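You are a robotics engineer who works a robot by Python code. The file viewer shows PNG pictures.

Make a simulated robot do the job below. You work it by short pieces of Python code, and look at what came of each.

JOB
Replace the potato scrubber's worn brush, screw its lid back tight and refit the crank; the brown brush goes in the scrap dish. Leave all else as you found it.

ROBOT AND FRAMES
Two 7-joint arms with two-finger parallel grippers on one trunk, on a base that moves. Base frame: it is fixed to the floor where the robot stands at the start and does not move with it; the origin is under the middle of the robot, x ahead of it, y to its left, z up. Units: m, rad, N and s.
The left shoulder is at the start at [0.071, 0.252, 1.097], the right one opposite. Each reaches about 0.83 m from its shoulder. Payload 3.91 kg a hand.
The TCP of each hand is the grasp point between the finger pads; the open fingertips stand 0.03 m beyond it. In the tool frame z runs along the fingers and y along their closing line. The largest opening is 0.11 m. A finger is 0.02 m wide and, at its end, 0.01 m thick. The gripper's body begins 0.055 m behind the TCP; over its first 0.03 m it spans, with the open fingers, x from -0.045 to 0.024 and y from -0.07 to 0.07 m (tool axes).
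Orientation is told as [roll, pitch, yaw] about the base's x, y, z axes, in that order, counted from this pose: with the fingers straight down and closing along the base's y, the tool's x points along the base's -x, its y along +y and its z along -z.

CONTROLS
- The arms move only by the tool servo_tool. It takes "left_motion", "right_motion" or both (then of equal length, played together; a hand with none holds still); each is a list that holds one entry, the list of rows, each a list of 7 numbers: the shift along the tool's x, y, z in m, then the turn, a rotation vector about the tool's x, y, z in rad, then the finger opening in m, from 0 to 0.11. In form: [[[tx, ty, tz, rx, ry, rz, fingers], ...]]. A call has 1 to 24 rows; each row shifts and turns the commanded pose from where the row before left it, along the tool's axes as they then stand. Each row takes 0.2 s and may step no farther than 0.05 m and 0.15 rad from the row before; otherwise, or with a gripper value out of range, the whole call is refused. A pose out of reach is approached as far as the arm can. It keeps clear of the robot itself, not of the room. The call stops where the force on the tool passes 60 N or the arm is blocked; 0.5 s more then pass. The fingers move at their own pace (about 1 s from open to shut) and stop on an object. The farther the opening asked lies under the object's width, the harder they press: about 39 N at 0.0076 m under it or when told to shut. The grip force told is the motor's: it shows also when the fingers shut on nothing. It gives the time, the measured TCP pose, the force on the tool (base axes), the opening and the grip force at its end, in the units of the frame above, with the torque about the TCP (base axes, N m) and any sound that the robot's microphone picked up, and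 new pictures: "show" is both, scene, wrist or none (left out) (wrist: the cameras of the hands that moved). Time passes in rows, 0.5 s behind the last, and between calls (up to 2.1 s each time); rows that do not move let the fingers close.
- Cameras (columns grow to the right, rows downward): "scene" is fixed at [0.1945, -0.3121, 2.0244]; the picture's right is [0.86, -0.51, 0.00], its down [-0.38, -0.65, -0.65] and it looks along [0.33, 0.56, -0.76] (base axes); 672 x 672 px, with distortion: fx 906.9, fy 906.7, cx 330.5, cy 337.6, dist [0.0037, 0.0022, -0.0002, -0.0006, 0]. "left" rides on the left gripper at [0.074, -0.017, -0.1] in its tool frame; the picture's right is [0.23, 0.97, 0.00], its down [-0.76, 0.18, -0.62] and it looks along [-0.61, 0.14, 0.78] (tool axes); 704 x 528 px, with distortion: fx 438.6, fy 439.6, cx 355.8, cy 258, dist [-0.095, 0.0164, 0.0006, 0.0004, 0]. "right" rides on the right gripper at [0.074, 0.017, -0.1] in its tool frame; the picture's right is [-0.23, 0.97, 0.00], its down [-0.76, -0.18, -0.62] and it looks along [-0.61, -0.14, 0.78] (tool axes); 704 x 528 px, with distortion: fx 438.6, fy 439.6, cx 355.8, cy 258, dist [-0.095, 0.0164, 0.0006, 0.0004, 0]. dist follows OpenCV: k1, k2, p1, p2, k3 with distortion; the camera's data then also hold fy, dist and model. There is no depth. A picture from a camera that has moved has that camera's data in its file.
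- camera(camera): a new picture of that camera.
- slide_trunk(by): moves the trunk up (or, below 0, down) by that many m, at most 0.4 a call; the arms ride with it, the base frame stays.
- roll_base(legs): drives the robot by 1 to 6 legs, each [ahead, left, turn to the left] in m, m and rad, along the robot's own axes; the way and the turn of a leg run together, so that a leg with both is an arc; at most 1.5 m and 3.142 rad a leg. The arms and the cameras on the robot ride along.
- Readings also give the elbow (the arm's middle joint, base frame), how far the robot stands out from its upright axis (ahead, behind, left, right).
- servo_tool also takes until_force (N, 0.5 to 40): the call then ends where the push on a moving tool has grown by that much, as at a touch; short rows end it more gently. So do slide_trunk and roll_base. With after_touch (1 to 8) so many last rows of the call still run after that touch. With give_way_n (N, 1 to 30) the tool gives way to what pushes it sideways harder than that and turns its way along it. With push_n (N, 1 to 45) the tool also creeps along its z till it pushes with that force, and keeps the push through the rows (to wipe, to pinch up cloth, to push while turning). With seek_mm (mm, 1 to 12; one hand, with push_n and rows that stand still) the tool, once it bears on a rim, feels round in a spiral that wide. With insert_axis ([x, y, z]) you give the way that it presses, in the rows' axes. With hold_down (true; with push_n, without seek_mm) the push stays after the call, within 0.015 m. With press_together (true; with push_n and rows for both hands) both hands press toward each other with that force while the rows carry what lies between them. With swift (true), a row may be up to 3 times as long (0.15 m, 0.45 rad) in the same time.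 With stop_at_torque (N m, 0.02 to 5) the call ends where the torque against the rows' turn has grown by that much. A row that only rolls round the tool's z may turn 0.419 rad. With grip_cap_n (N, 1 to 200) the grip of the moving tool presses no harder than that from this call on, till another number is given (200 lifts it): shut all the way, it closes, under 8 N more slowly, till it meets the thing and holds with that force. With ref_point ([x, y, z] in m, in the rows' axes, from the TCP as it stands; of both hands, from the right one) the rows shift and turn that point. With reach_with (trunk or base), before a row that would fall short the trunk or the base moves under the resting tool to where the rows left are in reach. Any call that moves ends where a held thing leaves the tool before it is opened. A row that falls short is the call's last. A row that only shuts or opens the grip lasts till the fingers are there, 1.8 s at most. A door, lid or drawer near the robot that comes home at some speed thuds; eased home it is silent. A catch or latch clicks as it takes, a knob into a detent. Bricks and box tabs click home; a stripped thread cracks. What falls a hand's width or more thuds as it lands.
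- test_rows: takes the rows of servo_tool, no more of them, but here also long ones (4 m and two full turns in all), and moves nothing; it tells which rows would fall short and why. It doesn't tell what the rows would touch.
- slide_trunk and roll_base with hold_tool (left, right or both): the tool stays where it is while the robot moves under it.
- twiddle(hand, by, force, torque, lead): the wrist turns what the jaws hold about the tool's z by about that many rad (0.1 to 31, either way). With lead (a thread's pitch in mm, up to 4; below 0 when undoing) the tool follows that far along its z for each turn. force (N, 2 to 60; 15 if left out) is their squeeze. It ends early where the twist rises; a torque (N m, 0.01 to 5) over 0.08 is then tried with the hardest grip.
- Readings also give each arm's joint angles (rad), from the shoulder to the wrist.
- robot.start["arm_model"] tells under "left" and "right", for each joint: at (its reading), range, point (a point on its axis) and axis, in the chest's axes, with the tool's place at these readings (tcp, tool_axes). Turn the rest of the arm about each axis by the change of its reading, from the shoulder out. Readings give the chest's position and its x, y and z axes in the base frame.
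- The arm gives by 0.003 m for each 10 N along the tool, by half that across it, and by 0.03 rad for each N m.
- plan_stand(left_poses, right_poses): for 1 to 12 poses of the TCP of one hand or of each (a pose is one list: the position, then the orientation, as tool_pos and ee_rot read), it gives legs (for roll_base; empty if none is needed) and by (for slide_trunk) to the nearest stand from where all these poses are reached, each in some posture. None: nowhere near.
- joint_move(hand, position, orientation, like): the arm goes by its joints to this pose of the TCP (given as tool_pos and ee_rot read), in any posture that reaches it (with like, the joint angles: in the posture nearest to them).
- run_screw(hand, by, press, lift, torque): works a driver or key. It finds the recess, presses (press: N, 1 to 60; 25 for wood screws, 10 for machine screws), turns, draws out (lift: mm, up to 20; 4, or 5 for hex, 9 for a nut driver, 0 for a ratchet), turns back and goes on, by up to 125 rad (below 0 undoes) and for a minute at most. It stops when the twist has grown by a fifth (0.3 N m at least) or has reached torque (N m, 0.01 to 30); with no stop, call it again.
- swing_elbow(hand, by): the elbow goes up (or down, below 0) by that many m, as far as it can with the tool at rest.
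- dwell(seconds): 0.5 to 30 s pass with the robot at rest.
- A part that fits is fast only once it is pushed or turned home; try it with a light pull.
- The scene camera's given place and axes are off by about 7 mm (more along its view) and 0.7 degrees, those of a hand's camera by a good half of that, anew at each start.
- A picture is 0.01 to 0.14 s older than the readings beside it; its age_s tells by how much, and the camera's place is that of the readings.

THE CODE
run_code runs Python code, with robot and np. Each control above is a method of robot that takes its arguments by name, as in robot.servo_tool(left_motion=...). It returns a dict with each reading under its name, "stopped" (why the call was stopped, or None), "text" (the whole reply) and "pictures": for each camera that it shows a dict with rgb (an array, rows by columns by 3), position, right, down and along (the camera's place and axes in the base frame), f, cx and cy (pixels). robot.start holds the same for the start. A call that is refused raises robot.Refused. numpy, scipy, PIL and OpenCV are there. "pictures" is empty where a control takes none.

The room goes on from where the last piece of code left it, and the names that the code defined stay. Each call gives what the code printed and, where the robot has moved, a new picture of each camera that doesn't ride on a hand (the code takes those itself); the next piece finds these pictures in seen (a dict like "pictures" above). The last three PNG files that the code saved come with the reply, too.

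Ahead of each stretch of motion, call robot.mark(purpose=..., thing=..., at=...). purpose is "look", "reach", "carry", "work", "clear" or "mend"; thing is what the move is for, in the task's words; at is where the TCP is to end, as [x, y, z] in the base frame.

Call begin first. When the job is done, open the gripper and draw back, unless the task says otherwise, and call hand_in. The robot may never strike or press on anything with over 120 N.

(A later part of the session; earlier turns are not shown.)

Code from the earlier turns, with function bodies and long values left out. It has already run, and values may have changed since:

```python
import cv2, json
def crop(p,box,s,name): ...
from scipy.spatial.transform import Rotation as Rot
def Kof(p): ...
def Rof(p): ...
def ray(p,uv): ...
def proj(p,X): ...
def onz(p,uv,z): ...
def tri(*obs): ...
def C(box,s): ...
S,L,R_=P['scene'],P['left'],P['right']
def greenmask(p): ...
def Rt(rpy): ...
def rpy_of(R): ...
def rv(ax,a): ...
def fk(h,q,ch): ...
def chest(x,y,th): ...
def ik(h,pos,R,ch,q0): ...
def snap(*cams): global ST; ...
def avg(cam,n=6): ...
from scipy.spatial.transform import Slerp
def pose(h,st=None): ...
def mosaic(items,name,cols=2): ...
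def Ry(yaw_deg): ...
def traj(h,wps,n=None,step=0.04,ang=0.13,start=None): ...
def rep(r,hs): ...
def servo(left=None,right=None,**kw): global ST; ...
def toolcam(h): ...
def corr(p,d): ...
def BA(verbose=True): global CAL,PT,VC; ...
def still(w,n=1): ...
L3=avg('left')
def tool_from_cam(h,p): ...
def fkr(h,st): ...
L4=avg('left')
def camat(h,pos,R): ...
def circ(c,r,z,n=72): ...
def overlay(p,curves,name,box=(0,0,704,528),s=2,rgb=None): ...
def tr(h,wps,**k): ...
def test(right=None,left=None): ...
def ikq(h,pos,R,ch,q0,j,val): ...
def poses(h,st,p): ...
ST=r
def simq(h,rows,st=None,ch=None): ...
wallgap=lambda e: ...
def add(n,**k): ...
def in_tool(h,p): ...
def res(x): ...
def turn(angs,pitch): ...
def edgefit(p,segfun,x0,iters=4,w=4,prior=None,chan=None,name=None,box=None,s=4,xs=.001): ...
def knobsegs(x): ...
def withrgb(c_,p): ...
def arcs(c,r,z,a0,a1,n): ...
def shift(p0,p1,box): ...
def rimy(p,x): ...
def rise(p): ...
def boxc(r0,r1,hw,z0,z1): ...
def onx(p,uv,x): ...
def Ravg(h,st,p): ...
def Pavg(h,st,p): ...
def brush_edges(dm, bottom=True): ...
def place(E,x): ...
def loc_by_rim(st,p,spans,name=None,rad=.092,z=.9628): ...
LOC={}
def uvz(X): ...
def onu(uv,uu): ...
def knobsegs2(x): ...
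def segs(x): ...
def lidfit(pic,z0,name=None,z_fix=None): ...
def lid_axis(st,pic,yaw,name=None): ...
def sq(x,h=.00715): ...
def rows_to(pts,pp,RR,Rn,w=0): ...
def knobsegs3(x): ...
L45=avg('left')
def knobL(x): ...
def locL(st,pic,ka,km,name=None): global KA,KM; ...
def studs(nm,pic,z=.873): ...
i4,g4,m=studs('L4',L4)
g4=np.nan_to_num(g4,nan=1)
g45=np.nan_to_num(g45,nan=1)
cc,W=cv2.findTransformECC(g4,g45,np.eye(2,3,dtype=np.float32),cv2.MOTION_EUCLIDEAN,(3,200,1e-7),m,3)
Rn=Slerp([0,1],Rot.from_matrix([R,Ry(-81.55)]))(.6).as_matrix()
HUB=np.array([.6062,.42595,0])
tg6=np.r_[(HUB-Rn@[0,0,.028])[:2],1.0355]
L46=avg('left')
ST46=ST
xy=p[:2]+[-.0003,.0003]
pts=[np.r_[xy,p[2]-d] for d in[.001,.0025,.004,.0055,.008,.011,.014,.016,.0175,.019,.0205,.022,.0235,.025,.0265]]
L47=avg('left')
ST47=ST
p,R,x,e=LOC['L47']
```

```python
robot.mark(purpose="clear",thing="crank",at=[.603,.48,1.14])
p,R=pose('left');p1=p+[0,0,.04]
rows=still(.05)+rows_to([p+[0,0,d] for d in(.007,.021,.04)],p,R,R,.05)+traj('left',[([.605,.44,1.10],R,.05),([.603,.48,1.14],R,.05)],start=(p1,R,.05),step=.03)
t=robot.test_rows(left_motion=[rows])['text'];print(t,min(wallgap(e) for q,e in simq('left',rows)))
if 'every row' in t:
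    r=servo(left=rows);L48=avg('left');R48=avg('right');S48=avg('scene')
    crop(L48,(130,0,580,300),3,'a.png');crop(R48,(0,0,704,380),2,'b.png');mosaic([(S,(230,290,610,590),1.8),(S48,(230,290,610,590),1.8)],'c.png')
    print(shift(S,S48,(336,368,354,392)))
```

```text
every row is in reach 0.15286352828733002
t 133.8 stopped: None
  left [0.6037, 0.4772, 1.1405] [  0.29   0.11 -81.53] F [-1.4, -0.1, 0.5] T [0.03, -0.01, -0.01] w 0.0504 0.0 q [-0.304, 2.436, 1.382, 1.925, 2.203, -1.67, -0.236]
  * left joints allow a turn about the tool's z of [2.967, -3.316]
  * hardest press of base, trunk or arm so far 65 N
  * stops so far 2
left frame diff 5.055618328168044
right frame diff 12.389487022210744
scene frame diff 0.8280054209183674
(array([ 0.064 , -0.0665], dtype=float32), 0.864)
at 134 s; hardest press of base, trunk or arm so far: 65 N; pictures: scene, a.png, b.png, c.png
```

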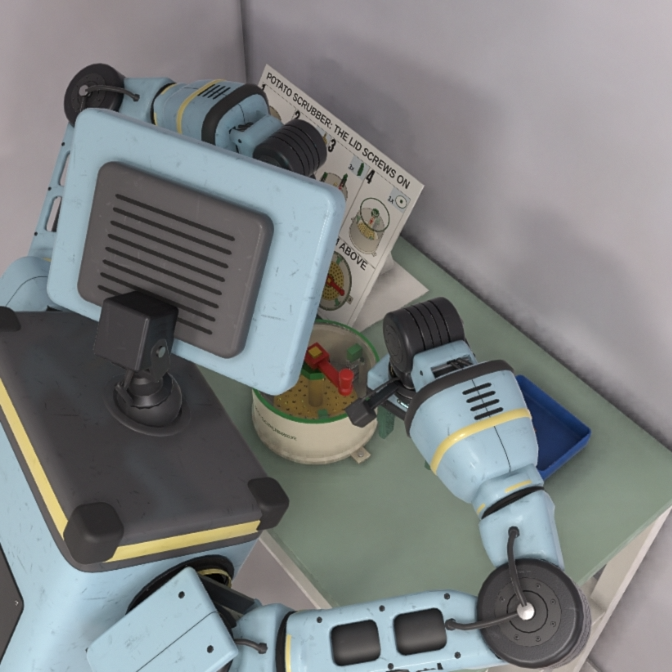

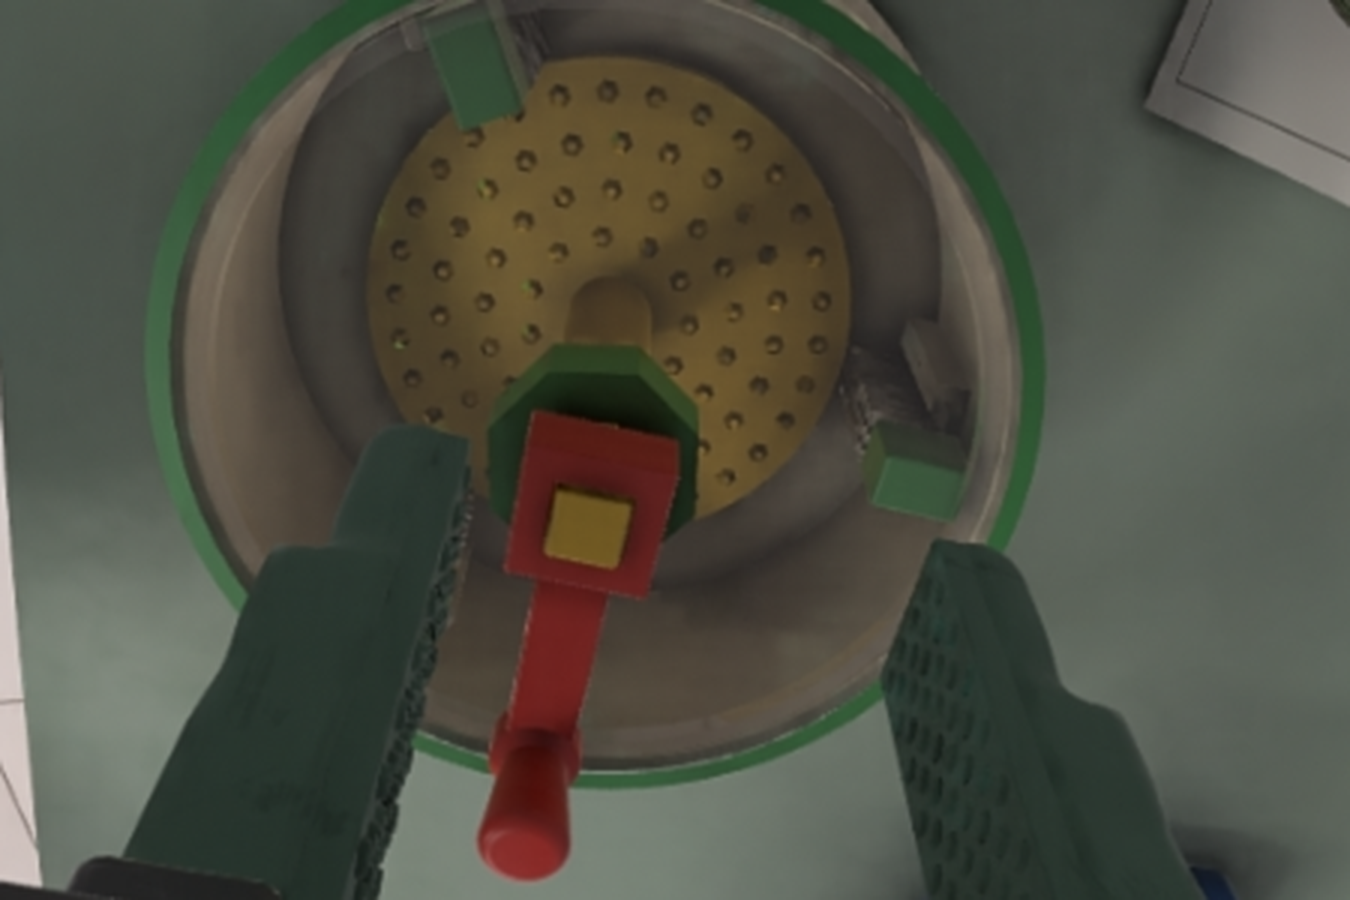

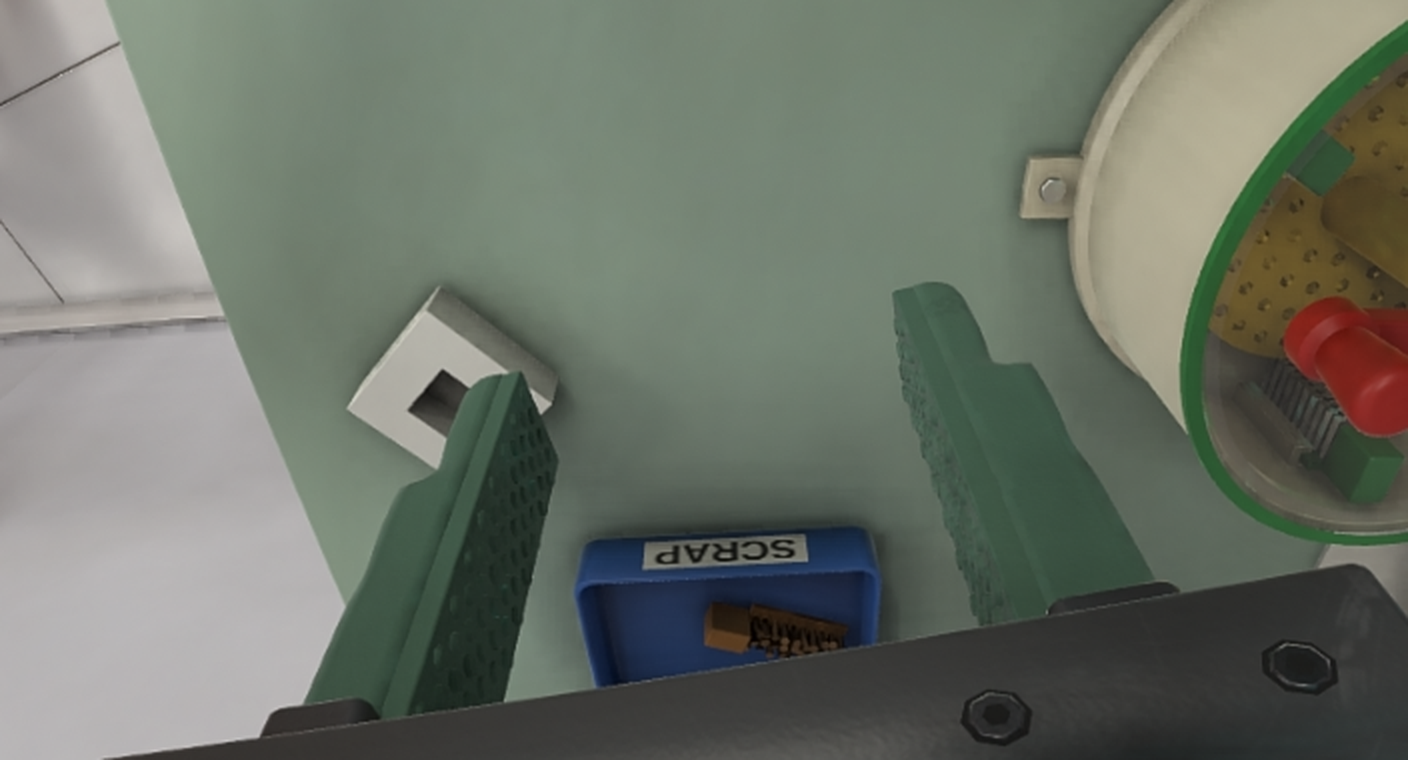

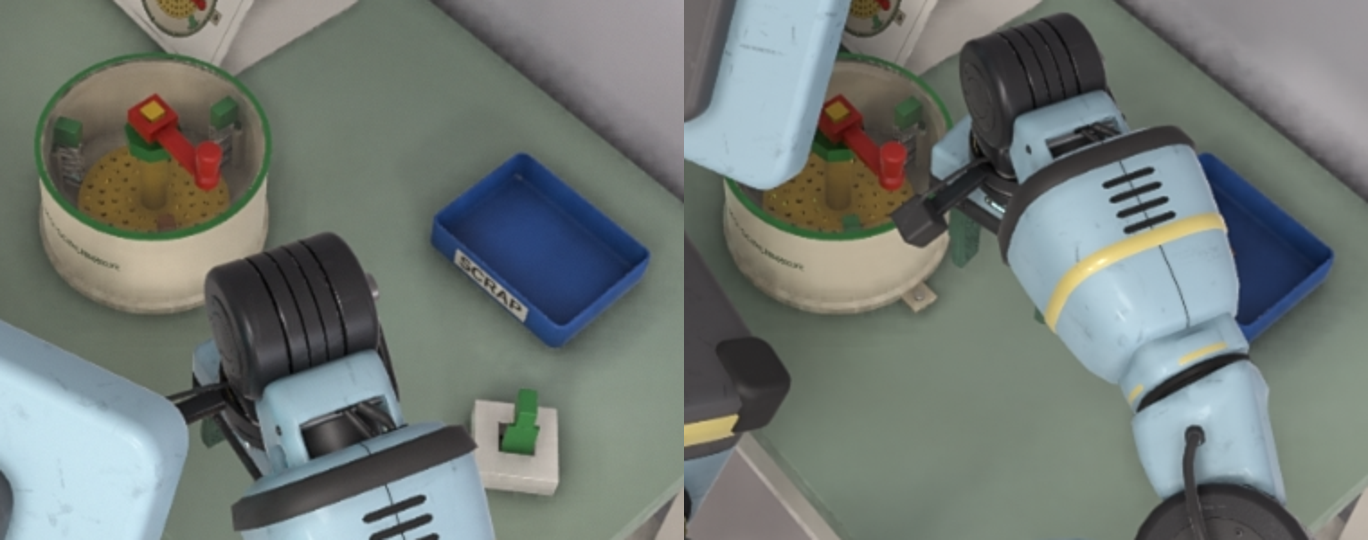

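Request:
hand_in()

```text
Handed in.
```

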